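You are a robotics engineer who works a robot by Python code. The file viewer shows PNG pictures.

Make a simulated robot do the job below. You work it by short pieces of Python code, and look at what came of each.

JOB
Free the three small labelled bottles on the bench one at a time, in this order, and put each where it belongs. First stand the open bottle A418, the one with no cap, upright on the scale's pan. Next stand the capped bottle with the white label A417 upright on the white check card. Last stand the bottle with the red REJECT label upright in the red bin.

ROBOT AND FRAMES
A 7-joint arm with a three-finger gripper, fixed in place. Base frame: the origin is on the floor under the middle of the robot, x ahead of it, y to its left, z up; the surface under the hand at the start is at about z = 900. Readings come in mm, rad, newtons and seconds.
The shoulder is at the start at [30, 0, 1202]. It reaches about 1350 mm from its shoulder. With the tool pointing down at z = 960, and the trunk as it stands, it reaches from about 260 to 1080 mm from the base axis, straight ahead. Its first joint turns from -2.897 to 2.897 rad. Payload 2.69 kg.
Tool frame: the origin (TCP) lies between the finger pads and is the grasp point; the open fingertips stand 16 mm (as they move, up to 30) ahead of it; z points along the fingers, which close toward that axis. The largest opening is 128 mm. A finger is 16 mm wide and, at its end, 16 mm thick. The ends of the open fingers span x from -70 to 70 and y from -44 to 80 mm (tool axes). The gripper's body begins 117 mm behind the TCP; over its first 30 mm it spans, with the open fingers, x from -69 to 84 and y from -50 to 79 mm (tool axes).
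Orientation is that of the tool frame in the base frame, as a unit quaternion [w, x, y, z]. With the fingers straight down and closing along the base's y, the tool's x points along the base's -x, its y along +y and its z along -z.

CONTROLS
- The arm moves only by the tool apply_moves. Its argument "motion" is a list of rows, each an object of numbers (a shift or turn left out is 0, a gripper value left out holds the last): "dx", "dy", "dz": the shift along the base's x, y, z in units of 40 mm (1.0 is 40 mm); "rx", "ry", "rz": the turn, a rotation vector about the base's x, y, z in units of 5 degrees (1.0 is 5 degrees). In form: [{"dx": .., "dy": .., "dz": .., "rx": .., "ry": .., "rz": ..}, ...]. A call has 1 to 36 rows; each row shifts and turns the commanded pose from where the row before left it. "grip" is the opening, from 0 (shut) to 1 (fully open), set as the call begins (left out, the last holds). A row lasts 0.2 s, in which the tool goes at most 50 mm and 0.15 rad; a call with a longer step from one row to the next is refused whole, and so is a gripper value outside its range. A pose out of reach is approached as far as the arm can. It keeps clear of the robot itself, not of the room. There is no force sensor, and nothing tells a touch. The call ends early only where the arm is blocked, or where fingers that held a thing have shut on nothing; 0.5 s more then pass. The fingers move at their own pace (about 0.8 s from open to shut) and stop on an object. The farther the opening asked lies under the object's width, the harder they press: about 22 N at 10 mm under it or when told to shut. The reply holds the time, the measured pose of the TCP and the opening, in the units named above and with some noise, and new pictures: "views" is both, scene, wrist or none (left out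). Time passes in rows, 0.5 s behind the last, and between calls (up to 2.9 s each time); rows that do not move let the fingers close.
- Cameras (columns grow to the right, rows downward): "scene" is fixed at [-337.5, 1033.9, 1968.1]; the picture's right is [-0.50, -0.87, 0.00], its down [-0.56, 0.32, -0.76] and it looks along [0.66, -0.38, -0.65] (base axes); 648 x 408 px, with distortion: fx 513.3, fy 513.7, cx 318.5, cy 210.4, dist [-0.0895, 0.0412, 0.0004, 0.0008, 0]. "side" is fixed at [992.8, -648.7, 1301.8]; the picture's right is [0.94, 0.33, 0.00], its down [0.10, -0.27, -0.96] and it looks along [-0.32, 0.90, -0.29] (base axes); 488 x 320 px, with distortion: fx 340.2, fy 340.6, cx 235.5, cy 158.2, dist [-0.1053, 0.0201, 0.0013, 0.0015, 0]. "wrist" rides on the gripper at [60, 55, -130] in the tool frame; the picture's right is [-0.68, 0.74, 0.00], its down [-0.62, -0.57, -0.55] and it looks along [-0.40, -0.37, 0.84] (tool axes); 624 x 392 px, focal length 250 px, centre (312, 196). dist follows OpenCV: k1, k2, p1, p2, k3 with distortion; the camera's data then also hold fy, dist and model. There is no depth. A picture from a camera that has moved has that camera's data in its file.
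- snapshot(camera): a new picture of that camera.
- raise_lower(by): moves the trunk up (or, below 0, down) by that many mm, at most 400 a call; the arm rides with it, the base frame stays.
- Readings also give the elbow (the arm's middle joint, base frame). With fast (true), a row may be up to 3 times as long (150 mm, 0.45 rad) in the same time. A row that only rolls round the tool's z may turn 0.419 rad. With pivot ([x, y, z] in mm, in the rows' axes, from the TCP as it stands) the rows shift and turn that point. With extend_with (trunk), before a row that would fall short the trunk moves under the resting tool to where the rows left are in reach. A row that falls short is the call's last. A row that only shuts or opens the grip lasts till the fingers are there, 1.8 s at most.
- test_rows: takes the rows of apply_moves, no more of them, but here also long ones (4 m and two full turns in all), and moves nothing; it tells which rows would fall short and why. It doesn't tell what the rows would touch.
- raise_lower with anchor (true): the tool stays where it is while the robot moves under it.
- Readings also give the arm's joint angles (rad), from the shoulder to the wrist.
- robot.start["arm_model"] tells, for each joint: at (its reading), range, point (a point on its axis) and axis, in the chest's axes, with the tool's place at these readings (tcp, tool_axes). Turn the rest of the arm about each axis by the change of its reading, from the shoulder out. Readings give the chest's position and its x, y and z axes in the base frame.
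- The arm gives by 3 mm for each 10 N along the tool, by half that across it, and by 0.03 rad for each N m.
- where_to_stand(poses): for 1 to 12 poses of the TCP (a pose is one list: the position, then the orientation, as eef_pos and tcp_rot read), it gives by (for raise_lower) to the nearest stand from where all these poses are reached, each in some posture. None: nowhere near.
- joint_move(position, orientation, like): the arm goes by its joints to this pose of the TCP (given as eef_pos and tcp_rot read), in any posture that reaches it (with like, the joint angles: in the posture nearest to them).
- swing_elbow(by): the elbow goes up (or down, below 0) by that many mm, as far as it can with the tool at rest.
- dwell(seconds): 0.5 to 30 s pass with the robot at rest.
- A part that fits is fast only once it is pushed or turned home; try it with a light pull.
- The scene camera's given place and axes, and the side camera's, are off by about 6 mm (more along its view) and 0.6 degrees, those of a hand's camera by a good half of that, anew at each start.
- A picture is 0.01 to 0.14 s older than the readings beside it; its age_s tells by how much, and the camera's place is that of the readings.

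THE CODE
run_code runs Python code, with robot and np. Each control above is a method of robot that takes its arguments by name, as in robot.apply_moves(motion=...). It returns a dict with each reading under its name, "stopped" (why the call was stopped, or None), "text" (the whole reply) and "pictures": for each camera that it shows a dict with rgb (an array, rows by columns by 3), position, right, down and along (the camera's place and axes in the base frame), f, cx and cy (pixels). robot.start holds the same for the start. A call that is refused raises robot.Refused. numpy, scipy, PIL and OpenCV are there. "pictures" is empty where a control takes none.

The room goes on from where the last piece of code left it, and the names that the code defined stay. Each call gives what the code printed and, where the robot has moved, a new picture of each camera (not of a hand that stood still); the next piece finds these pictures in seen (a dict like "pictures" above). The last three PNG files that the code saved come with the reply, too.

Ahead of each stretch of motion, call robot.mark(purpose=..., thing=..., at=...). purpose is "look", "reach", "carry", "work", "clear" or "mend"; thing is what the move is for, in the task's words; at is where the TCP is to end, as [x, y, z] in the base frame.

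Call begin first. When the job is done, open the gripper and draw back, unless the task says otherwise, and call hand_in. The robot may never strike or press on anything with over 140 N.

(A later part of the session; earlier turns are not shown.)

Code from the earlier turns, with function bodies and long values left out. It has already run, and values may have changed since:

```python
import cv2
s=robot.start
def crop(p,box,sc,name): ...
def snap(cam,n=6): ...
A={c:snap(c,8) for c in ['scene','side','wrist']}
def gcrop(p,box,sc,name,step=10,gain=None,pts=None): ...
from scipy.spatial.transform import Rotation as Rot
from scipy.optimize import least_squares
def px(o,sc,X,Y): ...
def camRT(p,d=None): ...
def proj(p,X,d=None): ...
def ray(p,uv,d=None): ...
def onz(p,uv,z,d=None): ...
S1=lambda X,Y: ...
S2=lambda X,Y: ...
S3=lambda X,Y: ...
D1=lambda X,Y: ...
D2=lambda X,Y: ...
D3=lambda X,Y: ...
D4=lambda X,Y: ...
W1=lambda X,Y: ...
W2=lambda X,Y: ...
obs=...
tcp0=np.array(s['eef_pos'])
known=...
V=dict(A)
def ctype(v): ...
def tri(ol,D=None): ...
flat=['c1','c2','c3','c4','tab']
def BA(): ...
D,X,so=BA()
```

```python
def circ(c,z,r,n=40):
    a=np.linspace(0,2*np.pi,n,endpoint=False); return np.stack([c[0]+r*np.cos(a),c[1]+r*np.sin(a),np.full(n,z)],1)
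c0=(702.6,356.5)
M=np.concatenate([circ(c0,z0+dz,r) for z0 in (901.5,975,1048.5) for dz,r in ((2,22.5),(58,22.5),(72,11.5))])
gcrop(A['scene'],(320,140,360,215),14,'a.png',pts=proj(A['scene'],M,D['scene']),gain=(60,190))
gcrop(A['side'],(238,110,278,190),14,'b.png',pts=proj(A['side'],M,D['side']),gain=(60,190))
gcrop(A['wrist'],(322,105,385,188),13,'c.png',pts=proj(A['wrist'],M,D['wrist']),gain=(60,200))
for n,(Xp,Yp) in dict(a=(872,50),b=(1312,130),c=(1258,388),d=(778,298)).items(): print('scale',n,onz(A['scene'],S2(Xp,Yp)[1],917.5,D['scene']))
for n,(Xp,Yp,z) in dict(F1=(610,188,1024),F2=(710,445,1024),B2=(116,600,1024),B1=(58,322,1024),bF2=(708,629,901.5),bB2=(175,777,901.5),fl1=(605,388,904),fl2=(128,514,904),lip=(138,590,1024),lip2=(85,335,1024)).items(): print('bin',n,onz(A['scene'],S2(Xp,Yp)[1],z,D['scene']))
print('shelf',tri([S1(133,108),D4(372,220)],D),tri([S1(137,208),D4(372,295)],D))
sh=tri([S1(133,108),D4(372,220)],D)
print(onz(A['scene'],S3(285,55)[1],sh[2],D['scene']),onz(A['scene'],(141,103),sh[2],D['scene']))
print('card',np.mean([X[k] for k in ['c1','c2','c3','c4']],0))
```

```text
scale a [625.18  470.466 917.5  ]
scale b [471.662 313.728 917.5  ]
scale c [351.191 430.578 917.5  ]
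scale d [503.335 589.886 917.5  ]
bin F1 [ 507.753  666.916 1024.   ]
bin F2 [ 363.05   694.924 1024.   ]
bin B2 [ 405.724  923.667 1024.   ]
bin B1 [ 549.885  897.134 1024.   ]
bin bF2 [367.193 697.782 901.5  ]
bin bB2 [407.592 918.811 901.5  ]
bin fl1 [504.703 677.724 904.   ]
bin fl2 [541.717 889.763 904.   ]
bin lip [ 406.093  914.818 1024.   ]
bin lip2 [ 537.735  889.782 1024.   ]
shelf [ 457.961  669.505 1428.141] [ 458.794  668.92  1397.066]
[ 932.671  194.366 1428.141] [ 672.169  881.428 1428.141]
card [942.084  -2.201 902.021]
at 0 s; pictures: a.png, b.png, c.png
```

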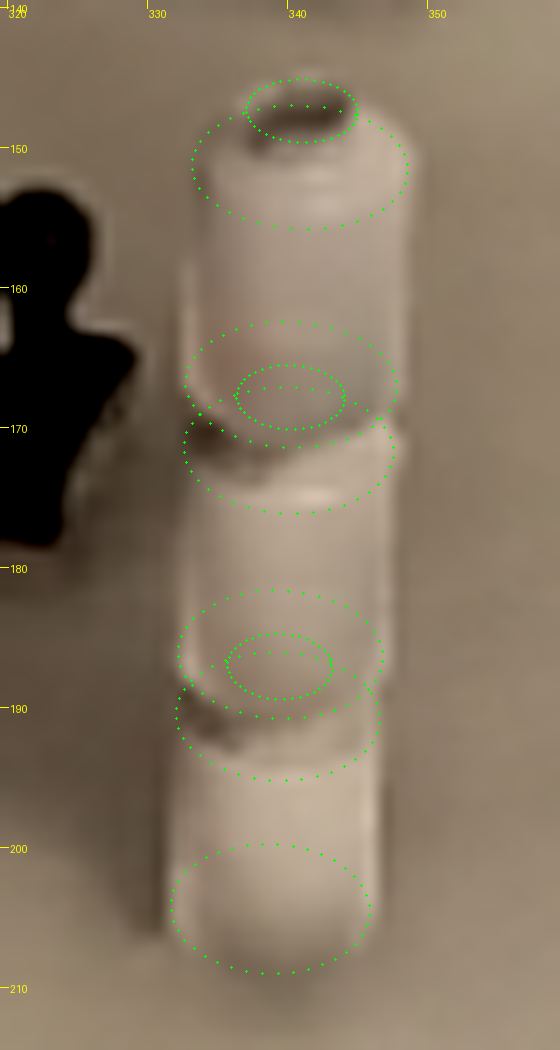

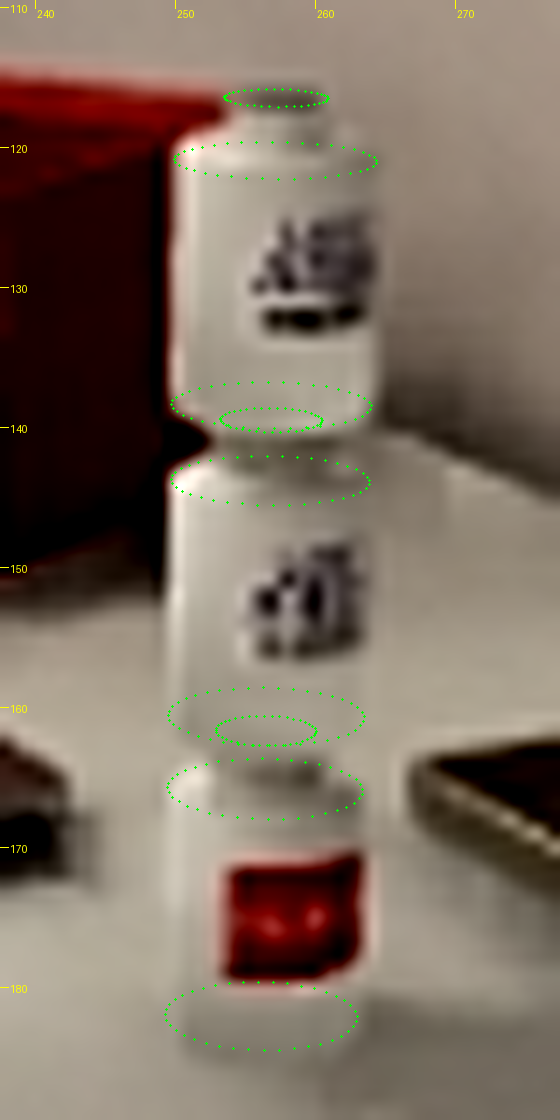

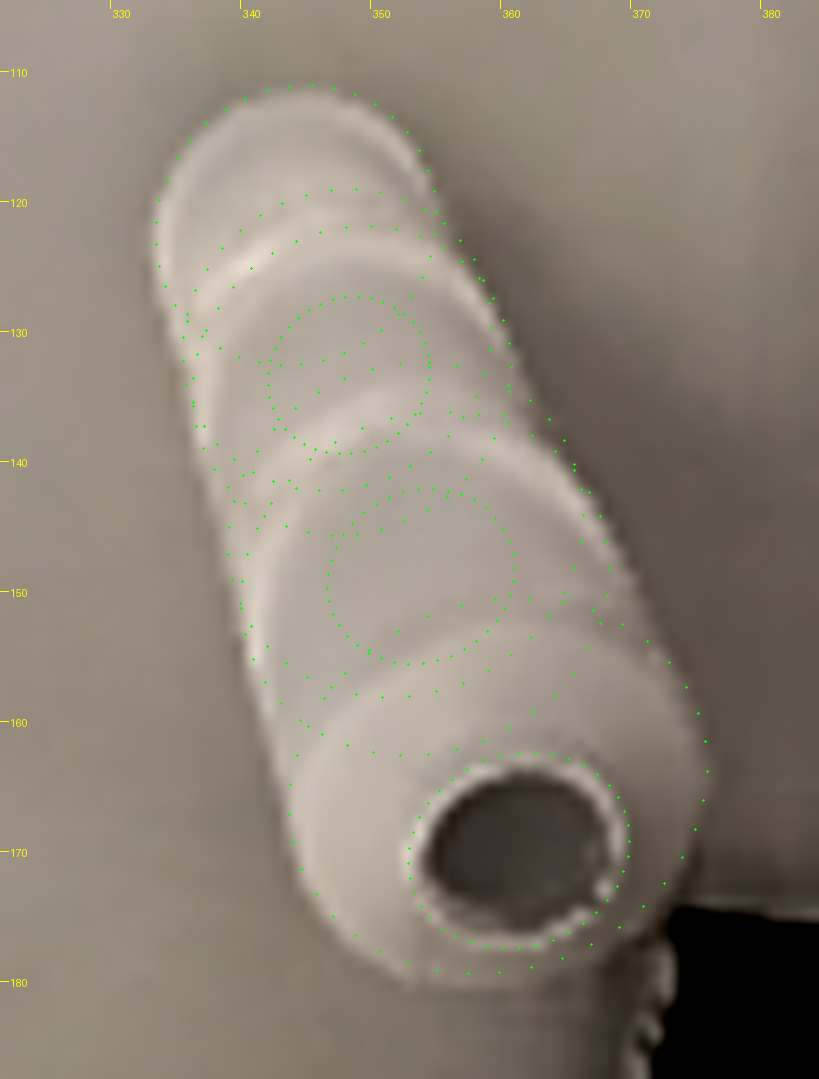

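```python
def seg(a,b,n=30): return np.linspace(np.array(a,float),np.array(b,float),n)
e=np.array([1,-1,0])/2**.5
L=np.concatenate([seg([458,669.5,z],np.array([458,669.5,z])+e*900,60) for z in (1428,1397)])
gcrop(A['side'],(200,0,420,90),6,'a.png',pts=proj(A['side'],L,D['side']))
w=tcp0+[0,0,280]; ax=np.array([-0.53,0.848,0]); u=np.array([0.848,0.53,0])
a=np.linspace(0,2*np.pi,40)
Wm=np.concatenate([w+ax*h+np.outer(np.cos(a),u)*r+np.outer(np.sin(a),[0,0,1])*r for h,r in ((40,40),(-40,40))])
gcrop(A['scene'],(250,0,450,145),6,'b.png',pts=proj(A['scene'],np.concatenate([L,Wm]),D['scene']))
print('front wall top',tri([S2(618,300),D3(728,358)],D))
t,v=ray(A['side'],D3(465,332)[1],D['side']); print(t+v*(693-t[1])/v[1])
print('bracket low',tri([('scene',(182,155)),D4(1068,698)],D))
r=robot.test_rows(motion=[dict(dx=55/40,dz=-173/40,rz=-6),dict(dx=47/40,dz=-35/40)])
print(r)
```

```text
front wall top [496.033 672.448 968.516]
[375.653 693.    965.821]
bracket low [ 751.543  801.13  1218.335]
{'stopped': None, 'text': 'every row is in reach', 'every row is in reach': '', 'pictures': {}}
at 0 s; pictures: scene, wrist, side, a.png, b.png
```

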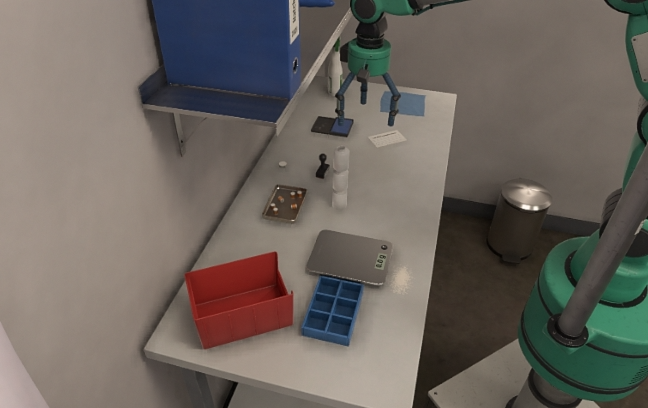

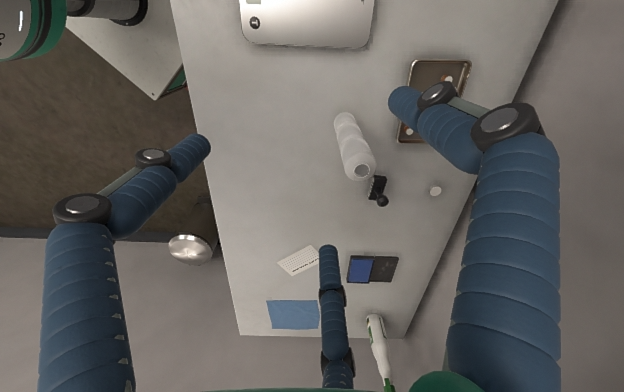

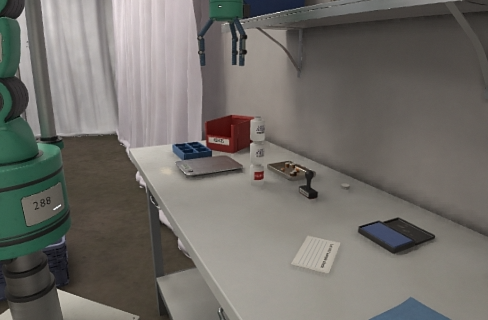

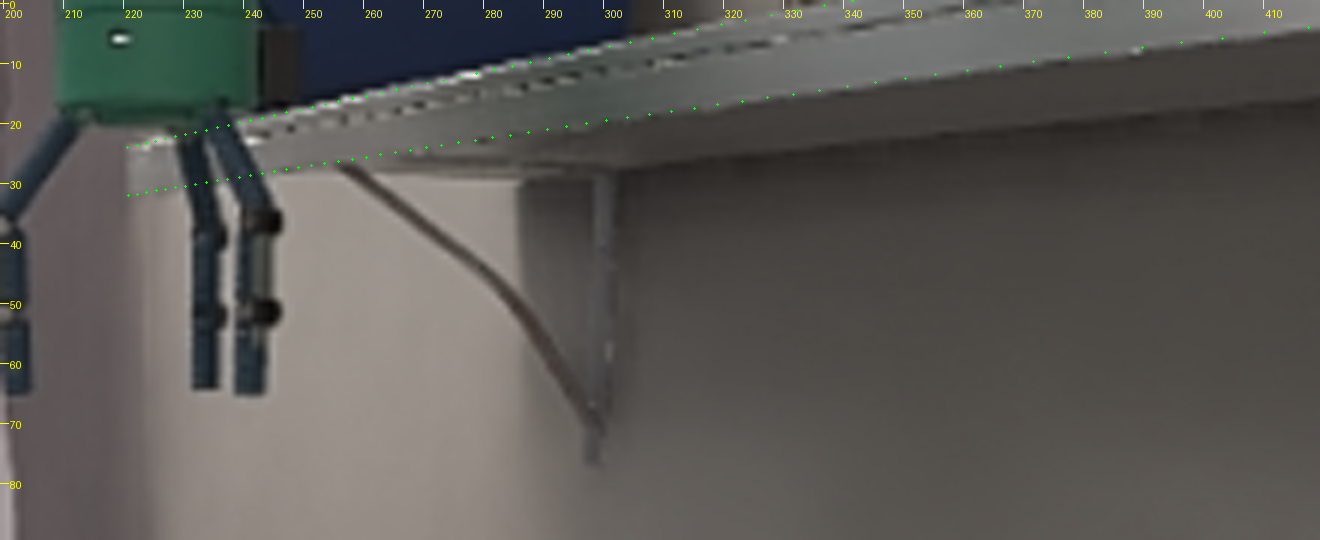

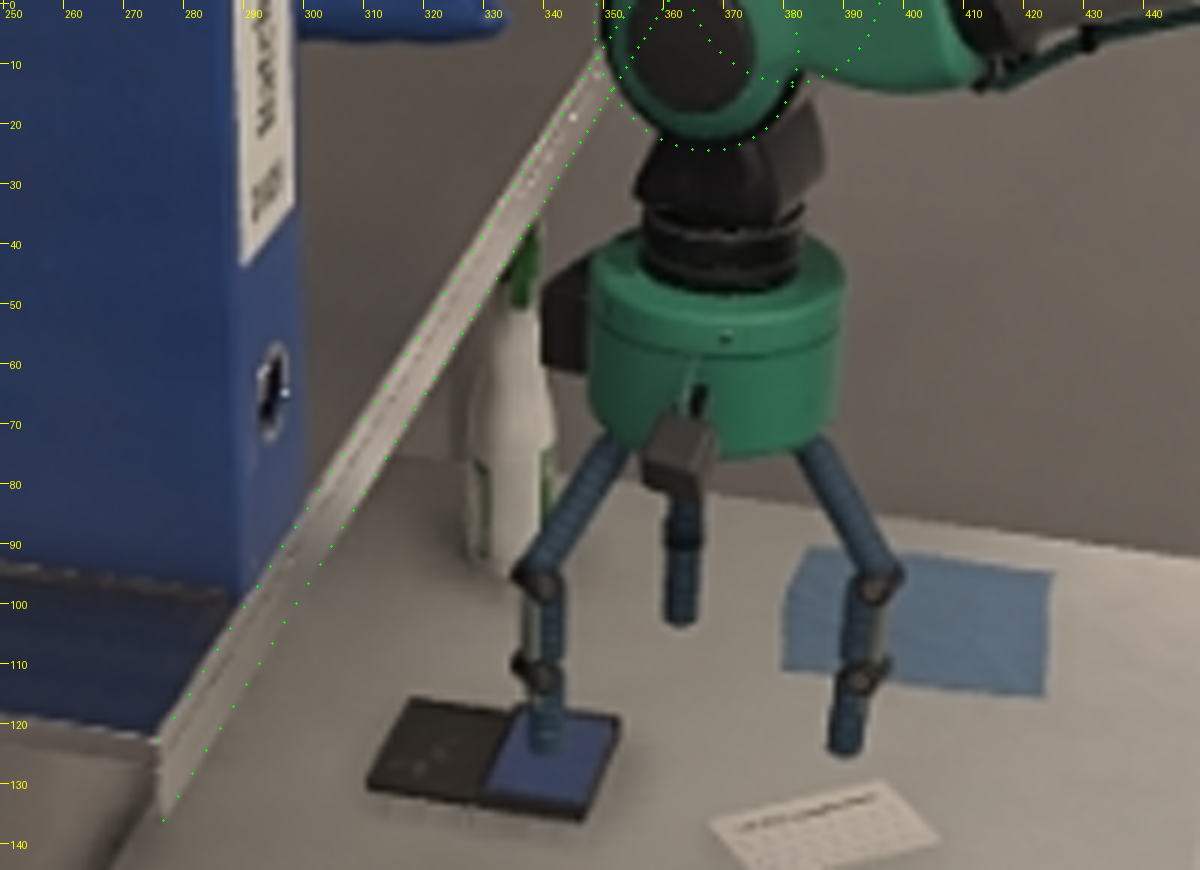

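```python
cmd={'p':np.array(s['eef_pos'],float),'yaw':0.0}
last={'r':s}
def plan(wps,yaw=None,v=30,acc=9,rad=25,vend=None):
    # smooth path through waypoints, eased; v, acc in mm per row
    P=[cmd['p']]+[np.array(w,float) for w in wps]
    pts=[P[0]]
    for i in range(1,len(P)-1):
        a,b,c=P[i-1],P[i],P[i+1]; ri=rad[i-1] if hasattr(rad,'__len__') else rad
        la=np.linalg.norm(b-a); lc=np.linalg.norm(c-b)
        p0=b+(a-b)/la*min(ri,la*.5); p2=b+(c-b)/lc*min(ri,lc*.5)
        for t in np.linspace(0,1,15): pts.append((1-t)**2*p0+2*t*(1-t)*b+t*t*p2)
    pts.append(P[-1]); pts=np.array(pts)
    S=np.r_[0,np.cumsum(np.linalg.norm(np.diff(pts,axis=0),axis=1))]; Lt=S[-1]
    a0,a1=acc if hasattr(acc,'__len__') else (acc,acc)
    g=np.linspace(0,Lt,2001); gm=(g[1:]+g[:-1])/2
    vv=np.minimum(v,np.minimum(np.sqrt(2*a0*gm),np.sqrt(2*a1*(Lt-gm))))
    T=np.r_[0,np.cumsum(np.diff(g)/vv)]; n=int(np.ceil(T[-1]))
    sk=np.interp(np.linspace(0,T[-1],n+1),T,g)
    Q=np.stack([np.interp(sk,S,pts[:,i]) for i in range(3)],1)
    y1=cmd['yaw'] if yaw is None else yaw
    Y=cmd['yaw']+(y1-cmd['yaw'])*sk/Lt
    rows=[dict(dx=float(d[0]/40),dy=float(d[1]/40),dz=float(d[2]/40),rz=float(dy/5)) for d,dy in zip(np.diff(Q,axis=0),np.diff(Y))]
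    return rows,Q,y1
def show(r):
    q=r['tcp_rot']; R=Rot.from_quat([q[1],q[2],q[3],q[0]]).as_matrix()
    print('stopped',r['stopped'],'t',r['clock'],'pos',r['eef_pos'],'cmd',cmd['p'],'open',r['opening'],'toolz',R[:,2],'yaw',round(np.degrees(np.arctan2(R[1,1],R[0,1]))-90,1))
    print(r['joint angles'],r['elbow'],r['chest position'])
def go(wps,yaw=None,grip=None,**k):
    rows,Q,y1=plan(wps,yaw,**k)
    kw={} if grip is None else {'grip':grip}
    r=robot.apply_moves(motion=rows,**kw)
    cmd['p']=Q[-1].copy(); cmd['yaw']=y1; last['r']=r
    print(len(rows),'rows'); show(r); return r
robot.mark(purpose='reach',thing='open bottle A418',at=[702.6,356.5,1087])
r=go([[662,356.5,1112]],yaw=-30,v=35,acc=10)
print(r['text'])
```

```text
9 rows
stopped None t 2.4 pos [663.2, 359.5, 1110.7] cmd [ 662.   356.5 1112. ] open 128.2 toolz [-0.004  0.001 -1.   ] yaw -30.1
[-0.515, 0.29, 0.398, 1.504, 0.003, 0.955, 1.037] [282.2, 141.9, 1649.1] [0.2, 0.1, 1201.5]
clock: 2.4
eef_pos: [663.2, 359.5, 1110.7]
tcp_rot: [-0.002, 0.26, 0.966, 0.0]
opening: 128.2
joint angles: [-0.515, 0.29, 0.398, 1.504, 0.003, 0.955, 1.037]
elbow: [282.2, 141.9, 1649.1]
joints allow a turn about the tool's z of: [1.92, -4.014]
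trunk travel left (down, up): [-149.0, 201.0]
chest position: [0.2, 0.1, 1201.5]
chest axes: [[1.0, -0.0002, -0.0001], [0.0002, 1.0, -0.0001], [0.0001, 0.0001, 1.0]]
at 2 s; pictures: scene, wrist, side
```

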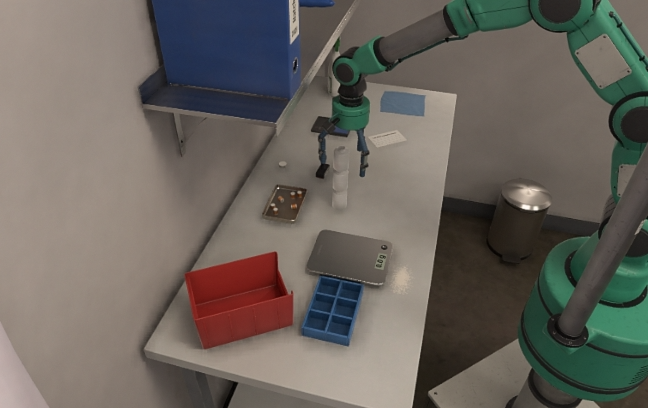

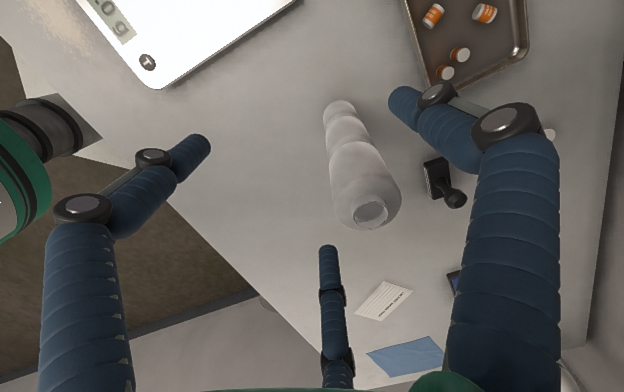

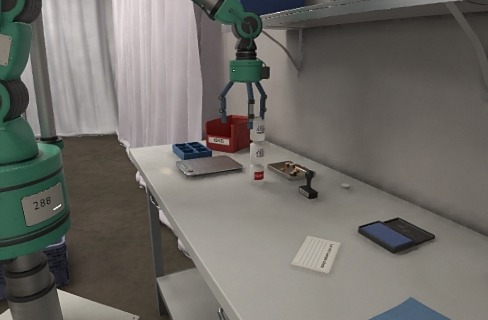

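```python
B={c:snap(c,4) for c in ['scene','side','wrist']}
print(robot.snapshot(camera='wrist')['text'])
print({a:b for a,b in B['wrist'].items() if a!='rgb'})
print({a:b for a,b in seen['wrist'].items() if a!='rgb'})
am=s['arm_model']
def fk(q,chest):
    R=np.eye(3);t=np.zeros(3);J=[]
    for i in range(7):
        p=np.array(am['point'][i]);a=np.array(am['axis'][i]);a=a/np.linalg.norm(a)
        J.append(R@p+t+chest)
        Ri=Rot.from_rotvec(a*(q[i]-am['at'][i])).as_matrix()
        t=R@(p-Ri@p)+t;R=R@Ri
    return R@np.array(am['tcp'])+t+chest,R@np.array(am['tool_axes']).T,np.array(J)
print(fk(r['joint angles'] if 'joint angles' in r else last['r']['joint angles'],np.array(last['r']['chest position'])))
gcrop(B['wrist'],(300,90,480,240),7,'a.png',pts=proj(B['wrist'],M,D['wrist']))
gcrop(B['side'],(200,0,300,150),7,'b.png')
gcrop(B['scene'],(300,30,400,190),7,'c.png')
for n in ['tare','knob','c1','c2','c3','c4','mouth','cl1','cl2']: print(n,proj(B['wrist'],X[n],D['wrist']))
```

```text
taken
{'position': array([ 639.1,  435.9, 1241. ]), 'right': array([ 0.954,  0.3  , -0.004]), 'down': array([ 0.253, -0.798,  0.547]), 'along': array([ 0.161, -0.523, -0.837]), 'f': 249.9, 'cx': 312.0, 'cy': 196.0, 'age_s': 0.033}
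{'position': array([ 639.1,  435.9, 1241. ]), 'right': array([ 0.954,  0.3  , -0.004]), 'down': array([ 0.253, -0.798,  0.547]), 'along': array([ 0.161, -0.523, -0.837]), 'f': 249.9, 'cx': 312.0, 'cy': 196.0, 'age_s': 0.033}
(array([ 662.523,  358.699, 1110.704]), array([[-0.866,  0.5  , -0.006],
       [ 0.5  ,  0.866, -0.001],
       [ 0.005, -0.003, -1.   ]]), array([[  30.1  ,    0.   , 1023.8  ],
       [  30.101,   -0.001, 1201.8  ],
       [  98.644,   38.834, 1465.879],
       [ 281.279,  142.129, 1650.217],
       [ 419.276,  220.22 , 1592.011],
       [ 664.089,  358.885, 1390.7  ],
       [ 663.675,  358.848, 1320.701]]))
tare [[146.494  63.597]]
knob [[454.476 199.596]]
c1 [[412.789 291.119]]
c2 [[380.549 321.427]]
c3 [[352.848 313.714]]
c4 [[382.707 281.578]]
mouth [[369.267 217.504]]
cl1 [[427.915 336.048]]
cl2 [[365.271 353.232]]
at 2 s; pictures: a.png, b.png, c.png
```

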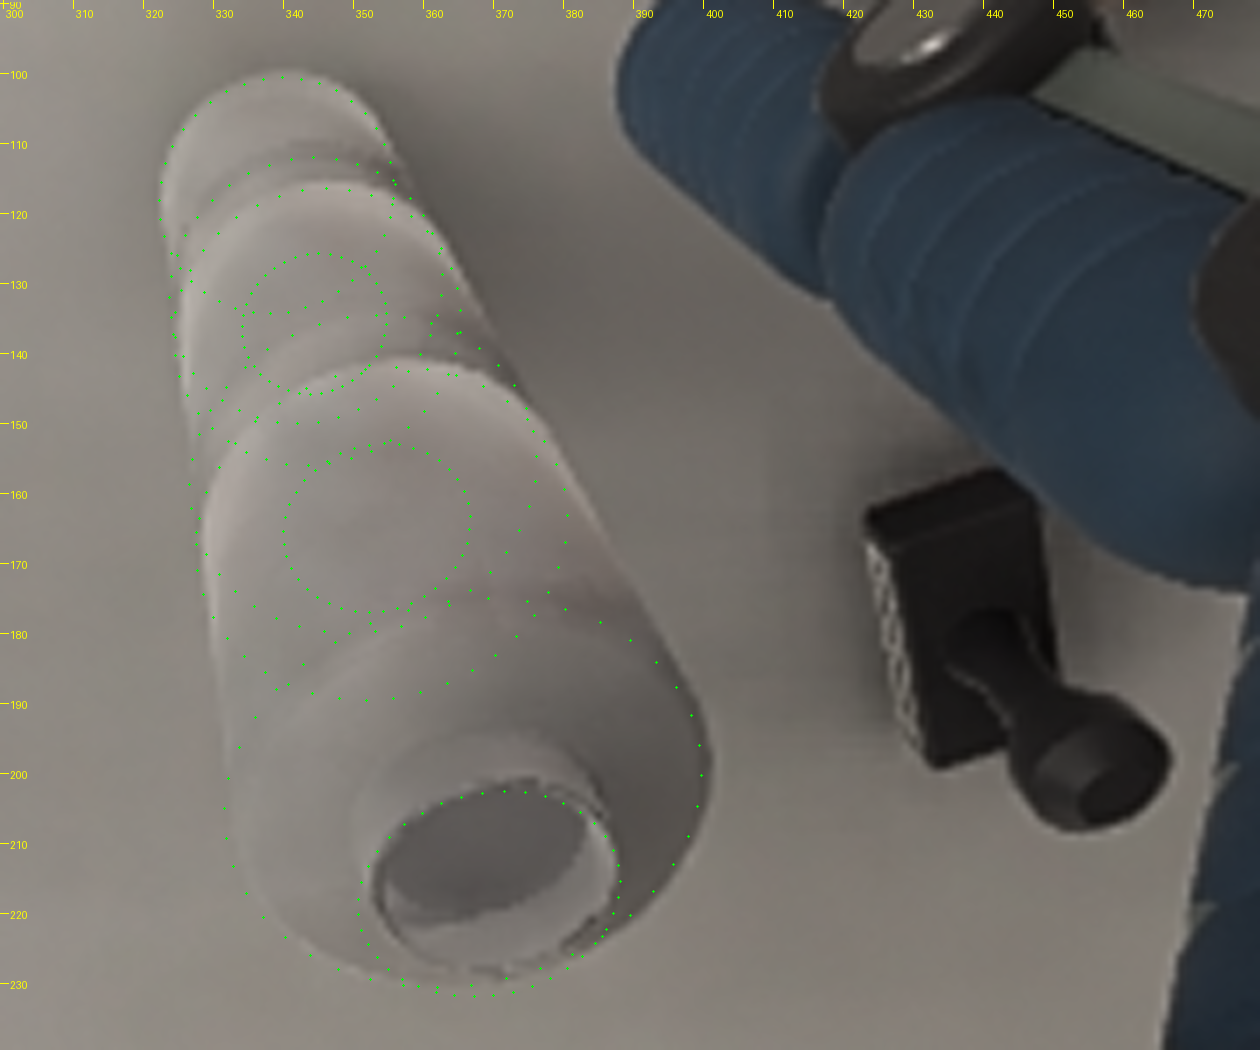

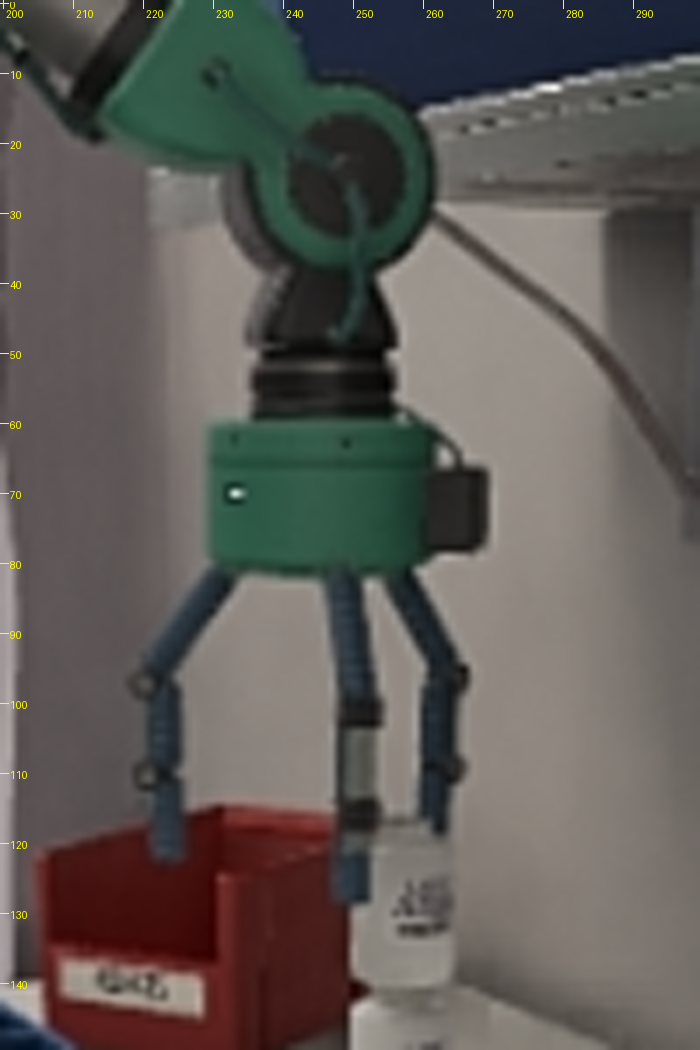

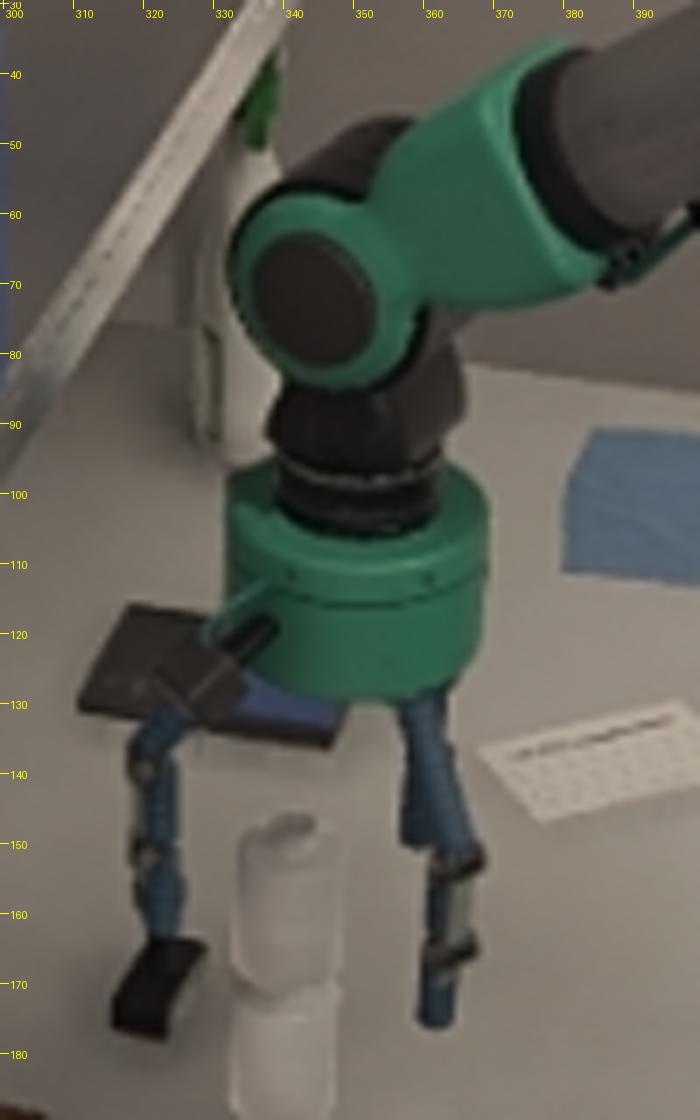

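```python
R0=np.array(am['tool_axes']).T; T0=np.array(am['tcp'])+np.array(s['chest position'])
Rc0,tc0=camRT(A['wrist'])
Rm=Rc0@R0; tm=R0.T@(tc0-T0); print(Rm,tm)
def toolpose(p):
    Rc,tc=camRT(p); R=Rc.T@Rm; return tc-R@tm,R
print(toolpose(B['wrist']))
def fingers(op,zt=16):
    rr=op/2+8; out=[]
    for a in (90,210,330):
        c=(rr*np.cos(np.radians(a)),rr*np.sin(np.radians(a)))
        out+= [circ(c,zt,8,24),circ(c,zt-20,8,24)]
    return np.concatenate(out)
Tb,Rb=toolpose(B['wrist'])
F=fingers(128.2)@Rb.T+Tb
pp=proj(B['wrist'],F,D['wrist'])
gcrop(B['wrist'],(130,45,230,185),8,'a.png',pts=pp)
gcrop(B['wrist'],(305,235,455,385),8,'b.png',pts=pp)
gcrop(B['wrist'],(375,70,455,150),10,'c.png',pts=pp)
```

```text
[[-0.677  0.736  0.001]
 [-0.616 -0.566 -0.549]
 [-0.403 -0.372  0.836]] [  58.798   54.988 -130.106]
(array([ 662.085,  359.035, 1110.724]), array([[-0.866,  0.499, -0.004],
       [ 0.499,  0.866,  0.001],
       [ 0.004, -0.001, -1.   ]]))
at 2 s; pictures: a.png, b.png, c.png
```

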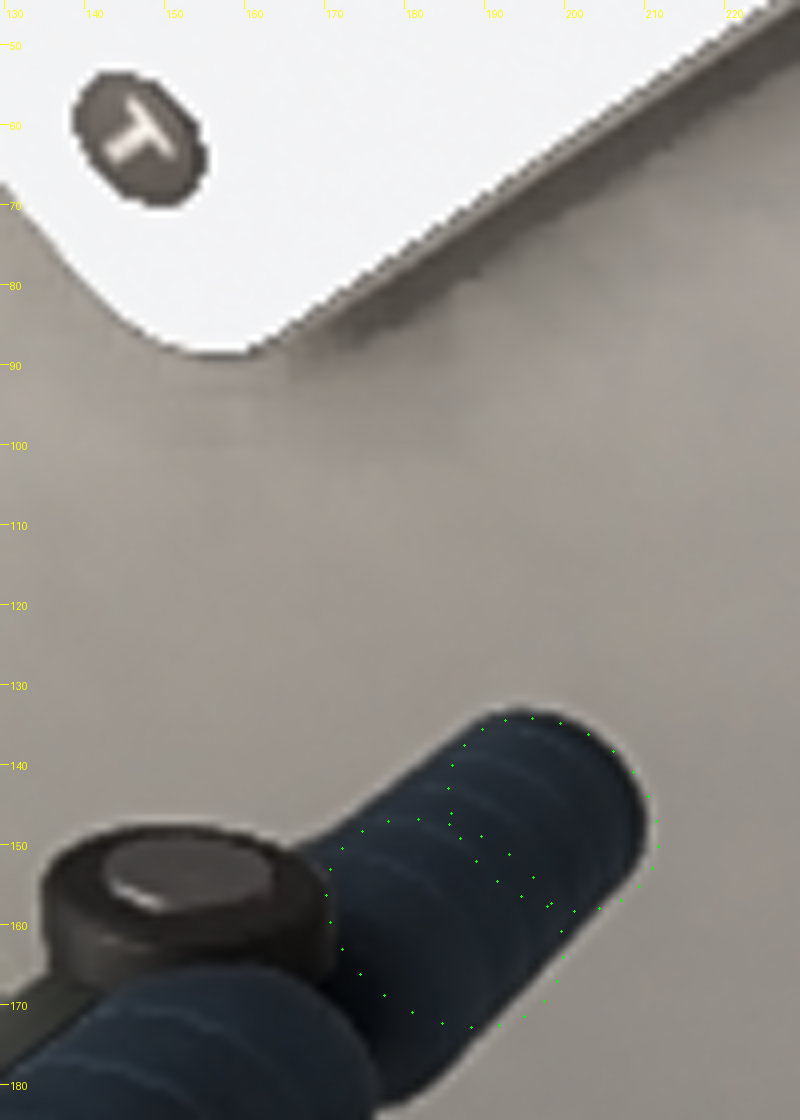

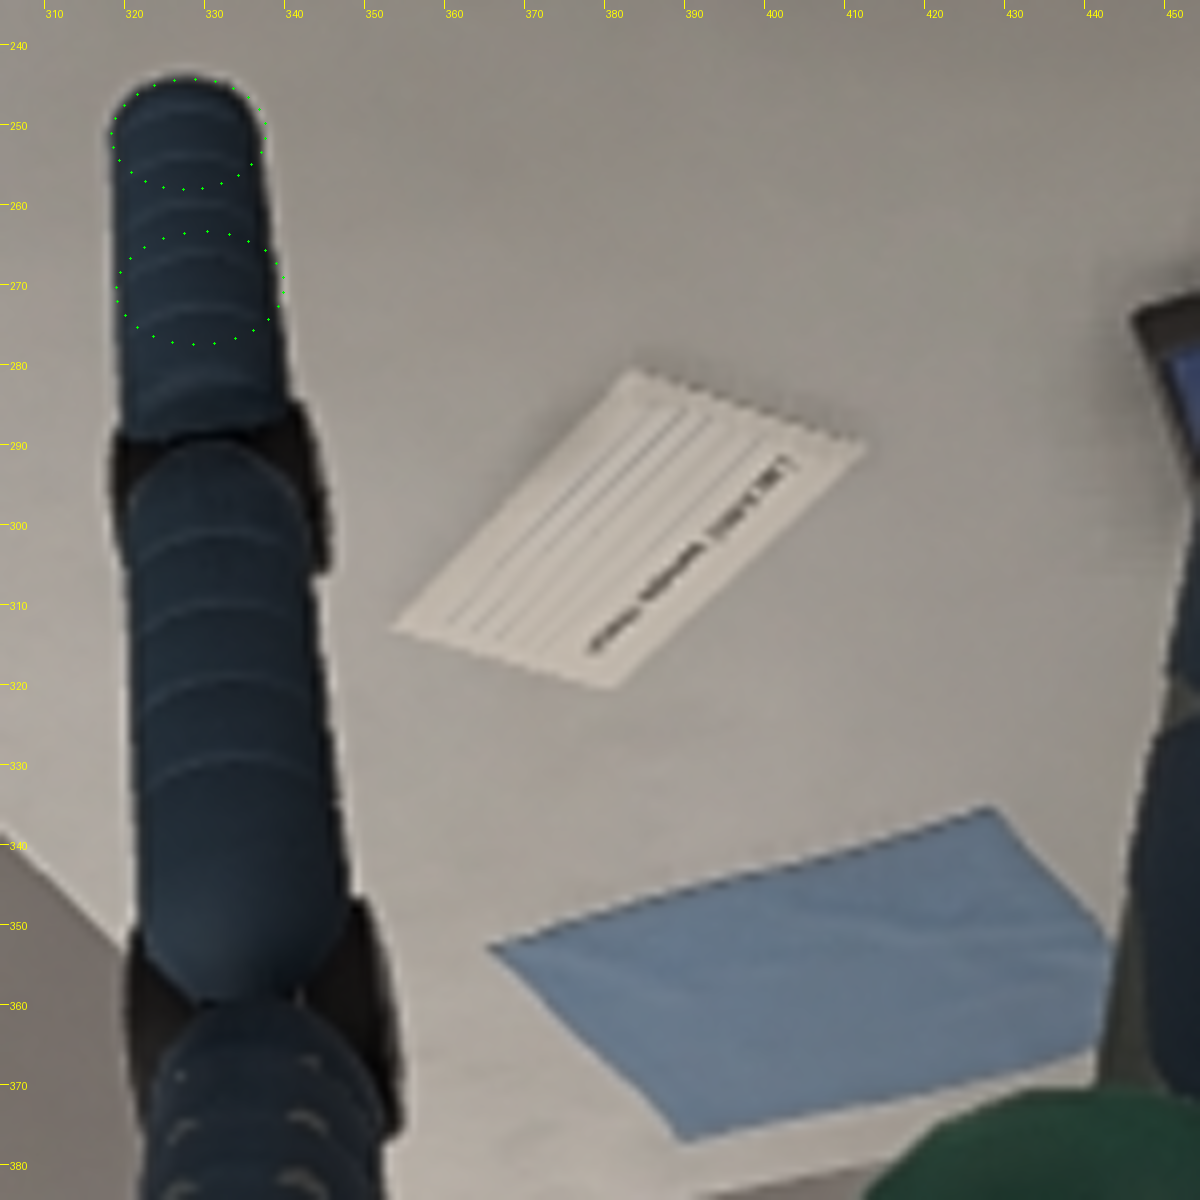

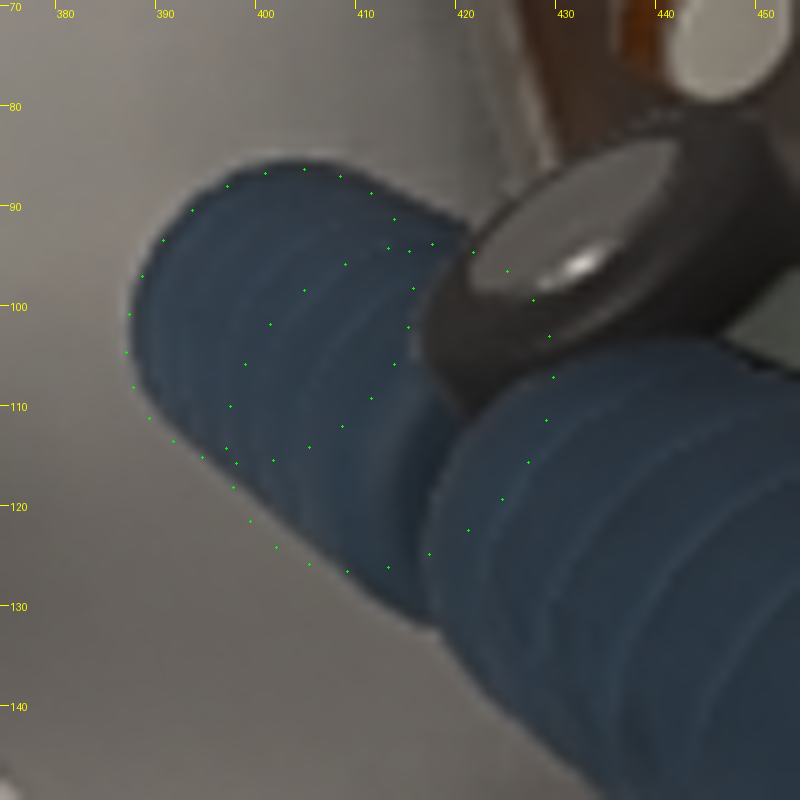

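```python
cmd['p']=np.array([662.2,358.5,1111.0])
robot.mark(purpose='reach',thing='open bottle A418',at=[703.2,356.8,1084])
r=go([[703.2,356.8,1084]],grip=0.55,v=18,acc=8)
def chk(c,z0,name='a.png',zt=29,box=(230,90,420,290),capped=False,extra=None):
    p=snap('wrist',2); T,R=toolpose(p); print('tool from cam',T)
    Mb=np.concatenate([circ(c,z0+dz,rr) for dz,rr in ((2,22.5),(58,22.5),(73.5,13) if capped else (72,11))])
    F=fingers(last['r']['opening'],zt)@R.T+T
    pts=np.concatenate([Mb,F]+([] if extra is None else [extra]))
    gcrop(p,box,6,name,pts=proj(p,pts,D['wrist'])); return p
C1=chk((703.2,356.8),1048.5)
```

```text
5 rows
stopped None t 3.8 pos [703.1, 356.6, 1084.5] cmd [ 703.2  356.8 1084. ] open 70.8 toolz [-0.005 -0.003 -1.   ] yaw -30.3
[-0.487, 0.374, 0.393, 1.429, 0.0, 0.951, 1.012] [316.7, 154.7, 1629.6] [0.3, 0.2, 1201.4]
tool from cam [ 702.824  356.866 1083.673]
at 4 s; pictures: scene, wrist, side, a.png
```

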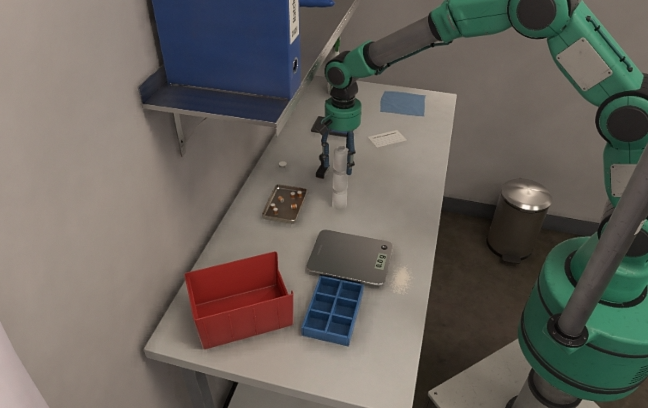

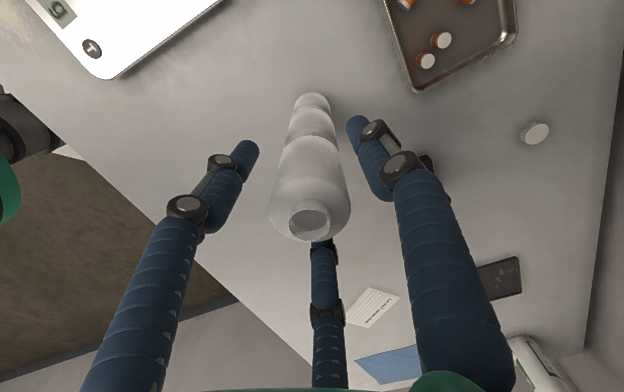

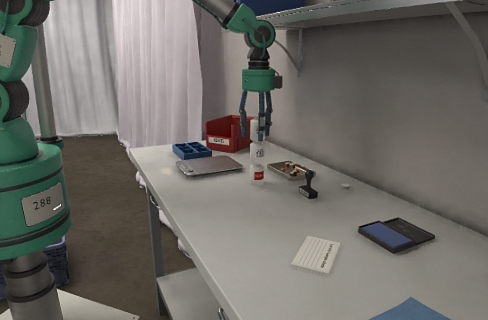

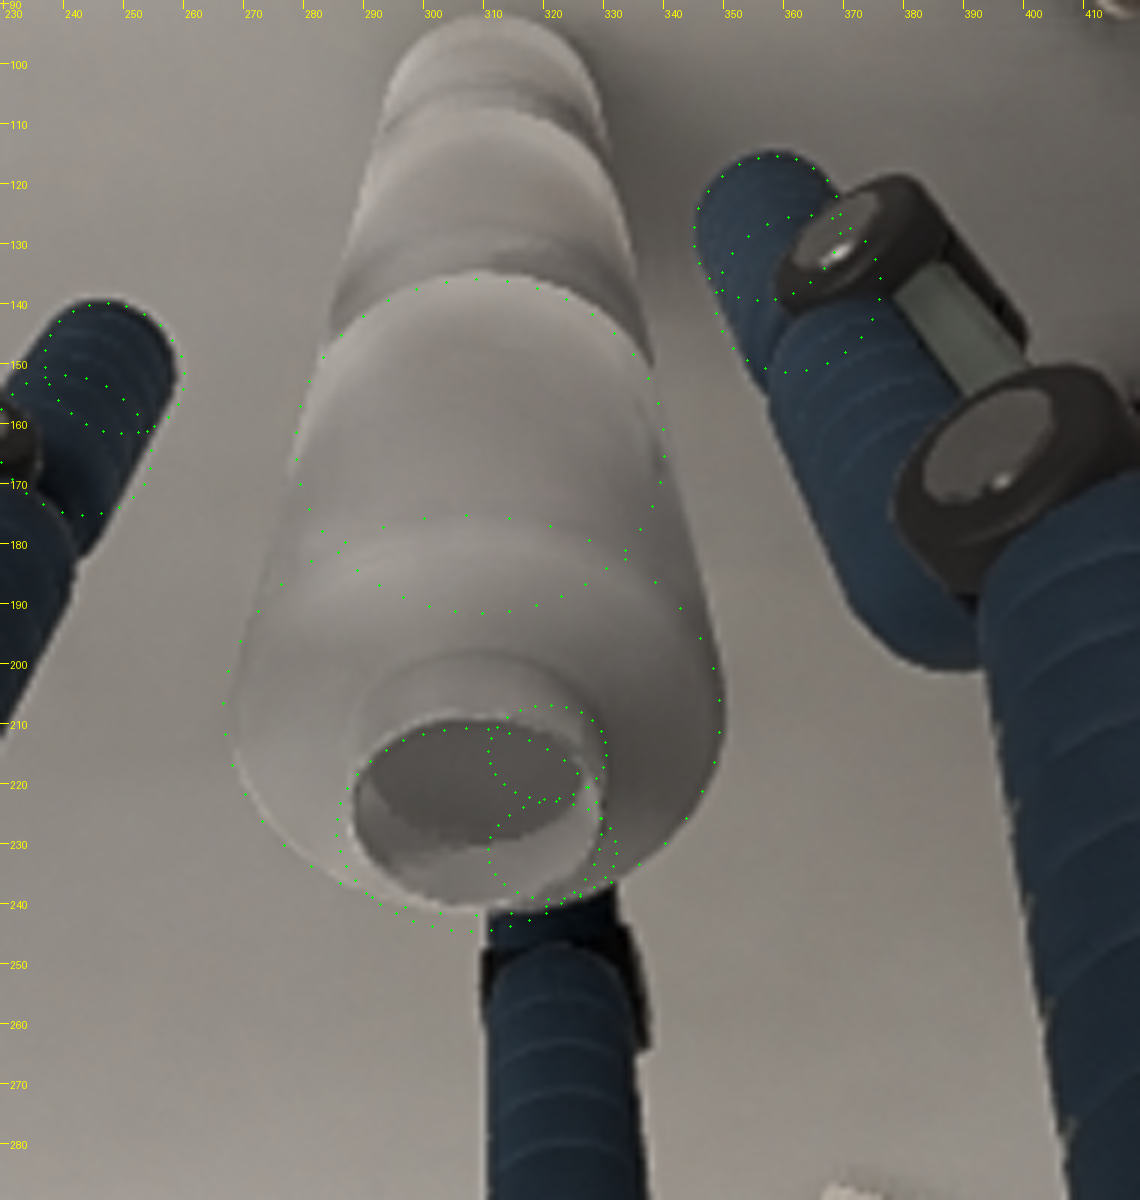

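```python
def grip(g):
    r=robot.apply_moves(motion=[{}],grip=g); last['r']=r; show(r); return r
r=grip(0.28)
C2=chk((703.2,356.8),1048.5,zt=30)
gcrop(snap('side',3),(225,0,315,195),5,'b.png')
```

```text
stopped None t 4.5 pos [702.2, 355.3, 1084.0] cmd [ 703.2  356.8 1084. ] open 43.3 toolz [-0.002  0.001 -1.   ] yaw -30.1
[-0.485, 0.37, 0.394, 1.435, 0.002, 0.944, 1.009] [313.3, 150.1, 1629.1] [0.2, 0.1, 1201.4]
tool from cam [ 701.041  355.861 1083.113]
at 5 s; pictures: scene, wrist, side, a.png, b.png
```

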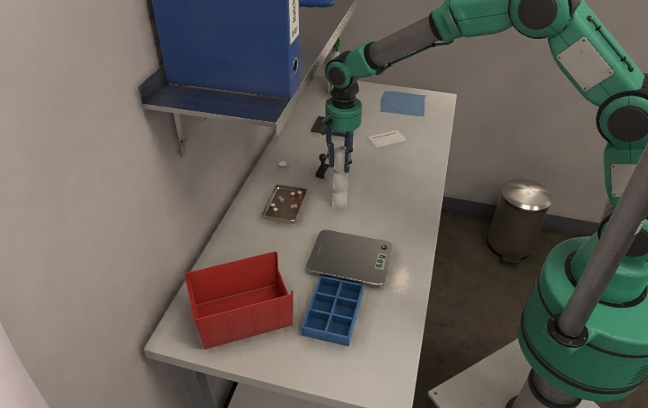

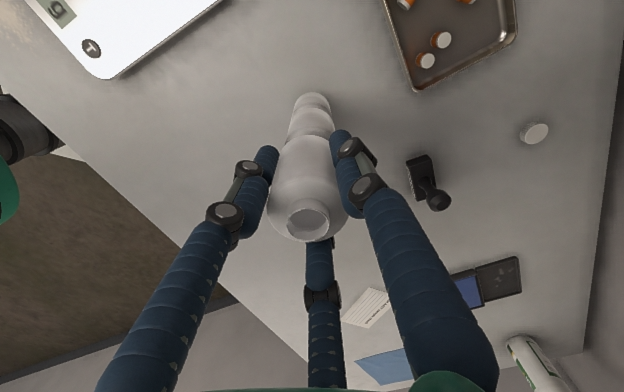

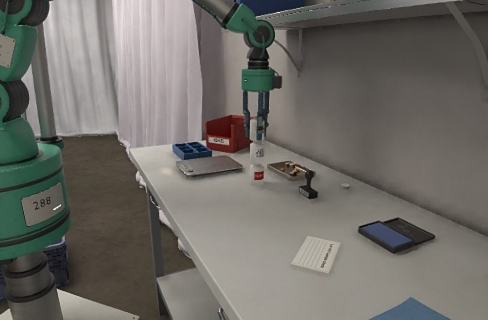

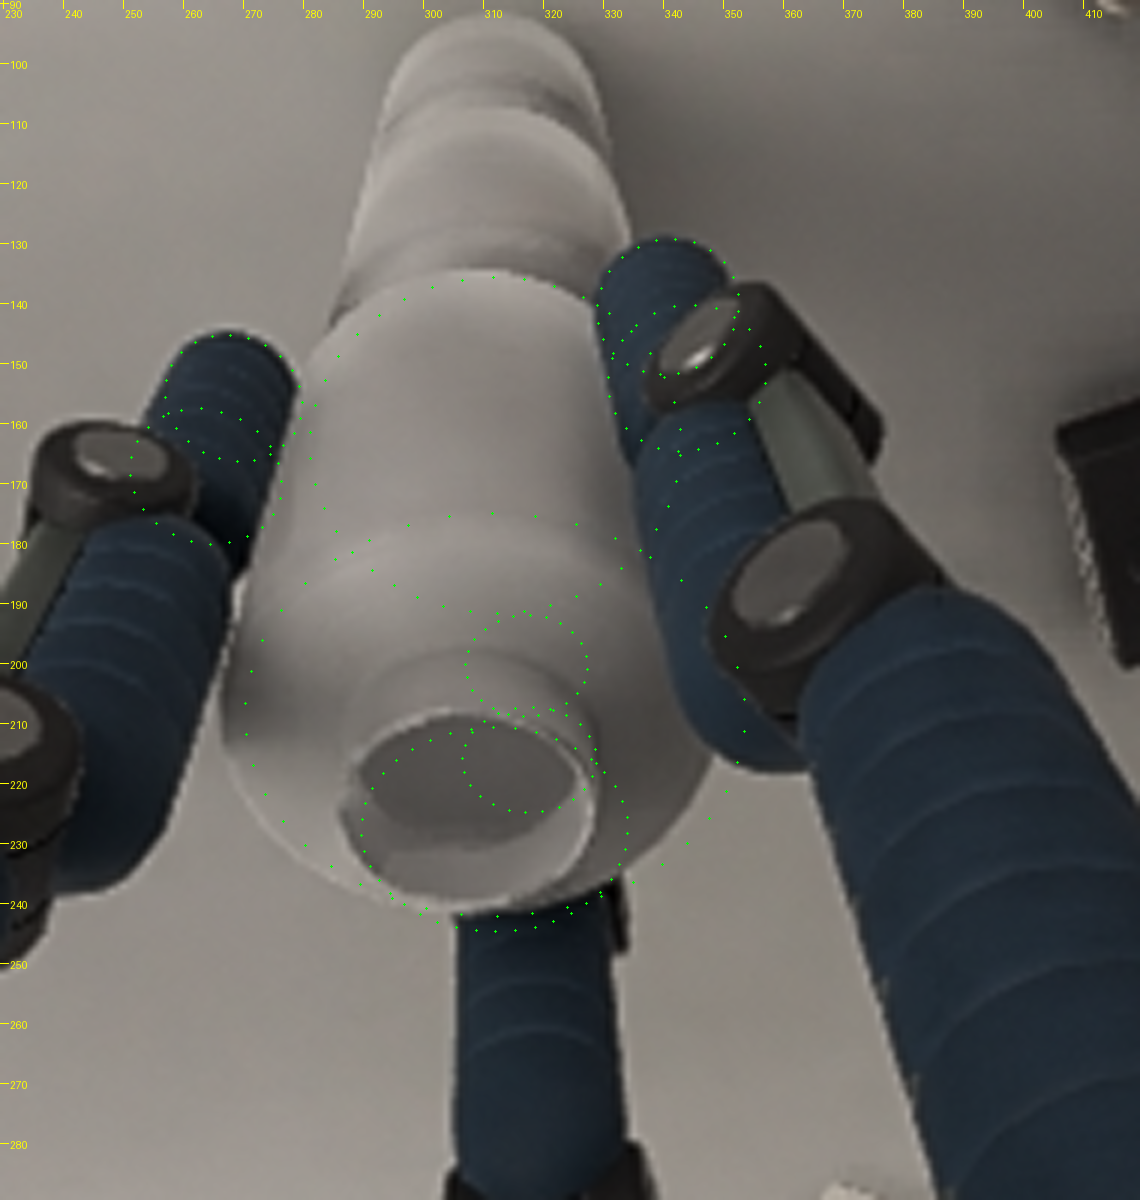

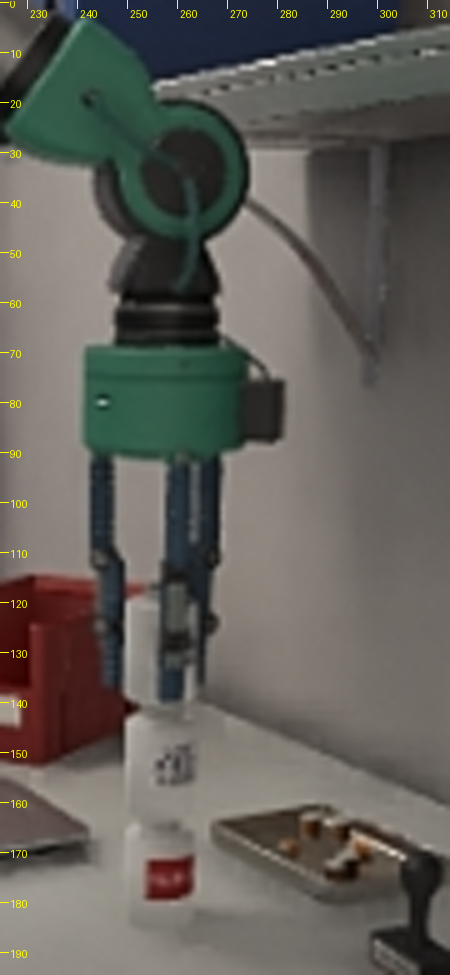

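```python
robot.mark(purpose='carry',thing='open bottle A418 to the scale pan',at=[492,455,953])
r=go([[702.5,356.5,1096],[610,395,1104],[492,455,1040],[492,455,961]],v=32,acc=(6,7),rad=[6,45,55])
E={c:snap(c,4) for c in ['scene','side','wrist']}
Mb=np.concatenate([circ((492,455),961-36+dz,rr) for dz,rr in ((2,22.5),(58,22.5),(72,11))])
gcrop(E['side'],(165,115,275,190),11,'b.png',pts=proj(E['side'],Mb,D['side']))
gcrop(E['wrist'],(0,0,624,392),2,'a.png',step=20)
```

```text
15 rows
stopped None t 8.0 pos [491.2, 454.0, 961.7] cmd [492. 455. 961.] open 43.3 toolz [-0.002  0.001 -1.   ] yaw -30.1
[-0.777, 0.265, 0.562, 1.67, 0.003, 0.646, 1.299] [248.0, 213.8, 1622.6] [0.2, 0.2, 1201.4]
at 8 s; pictures: scene, wrist, side, b.png, a.png
```

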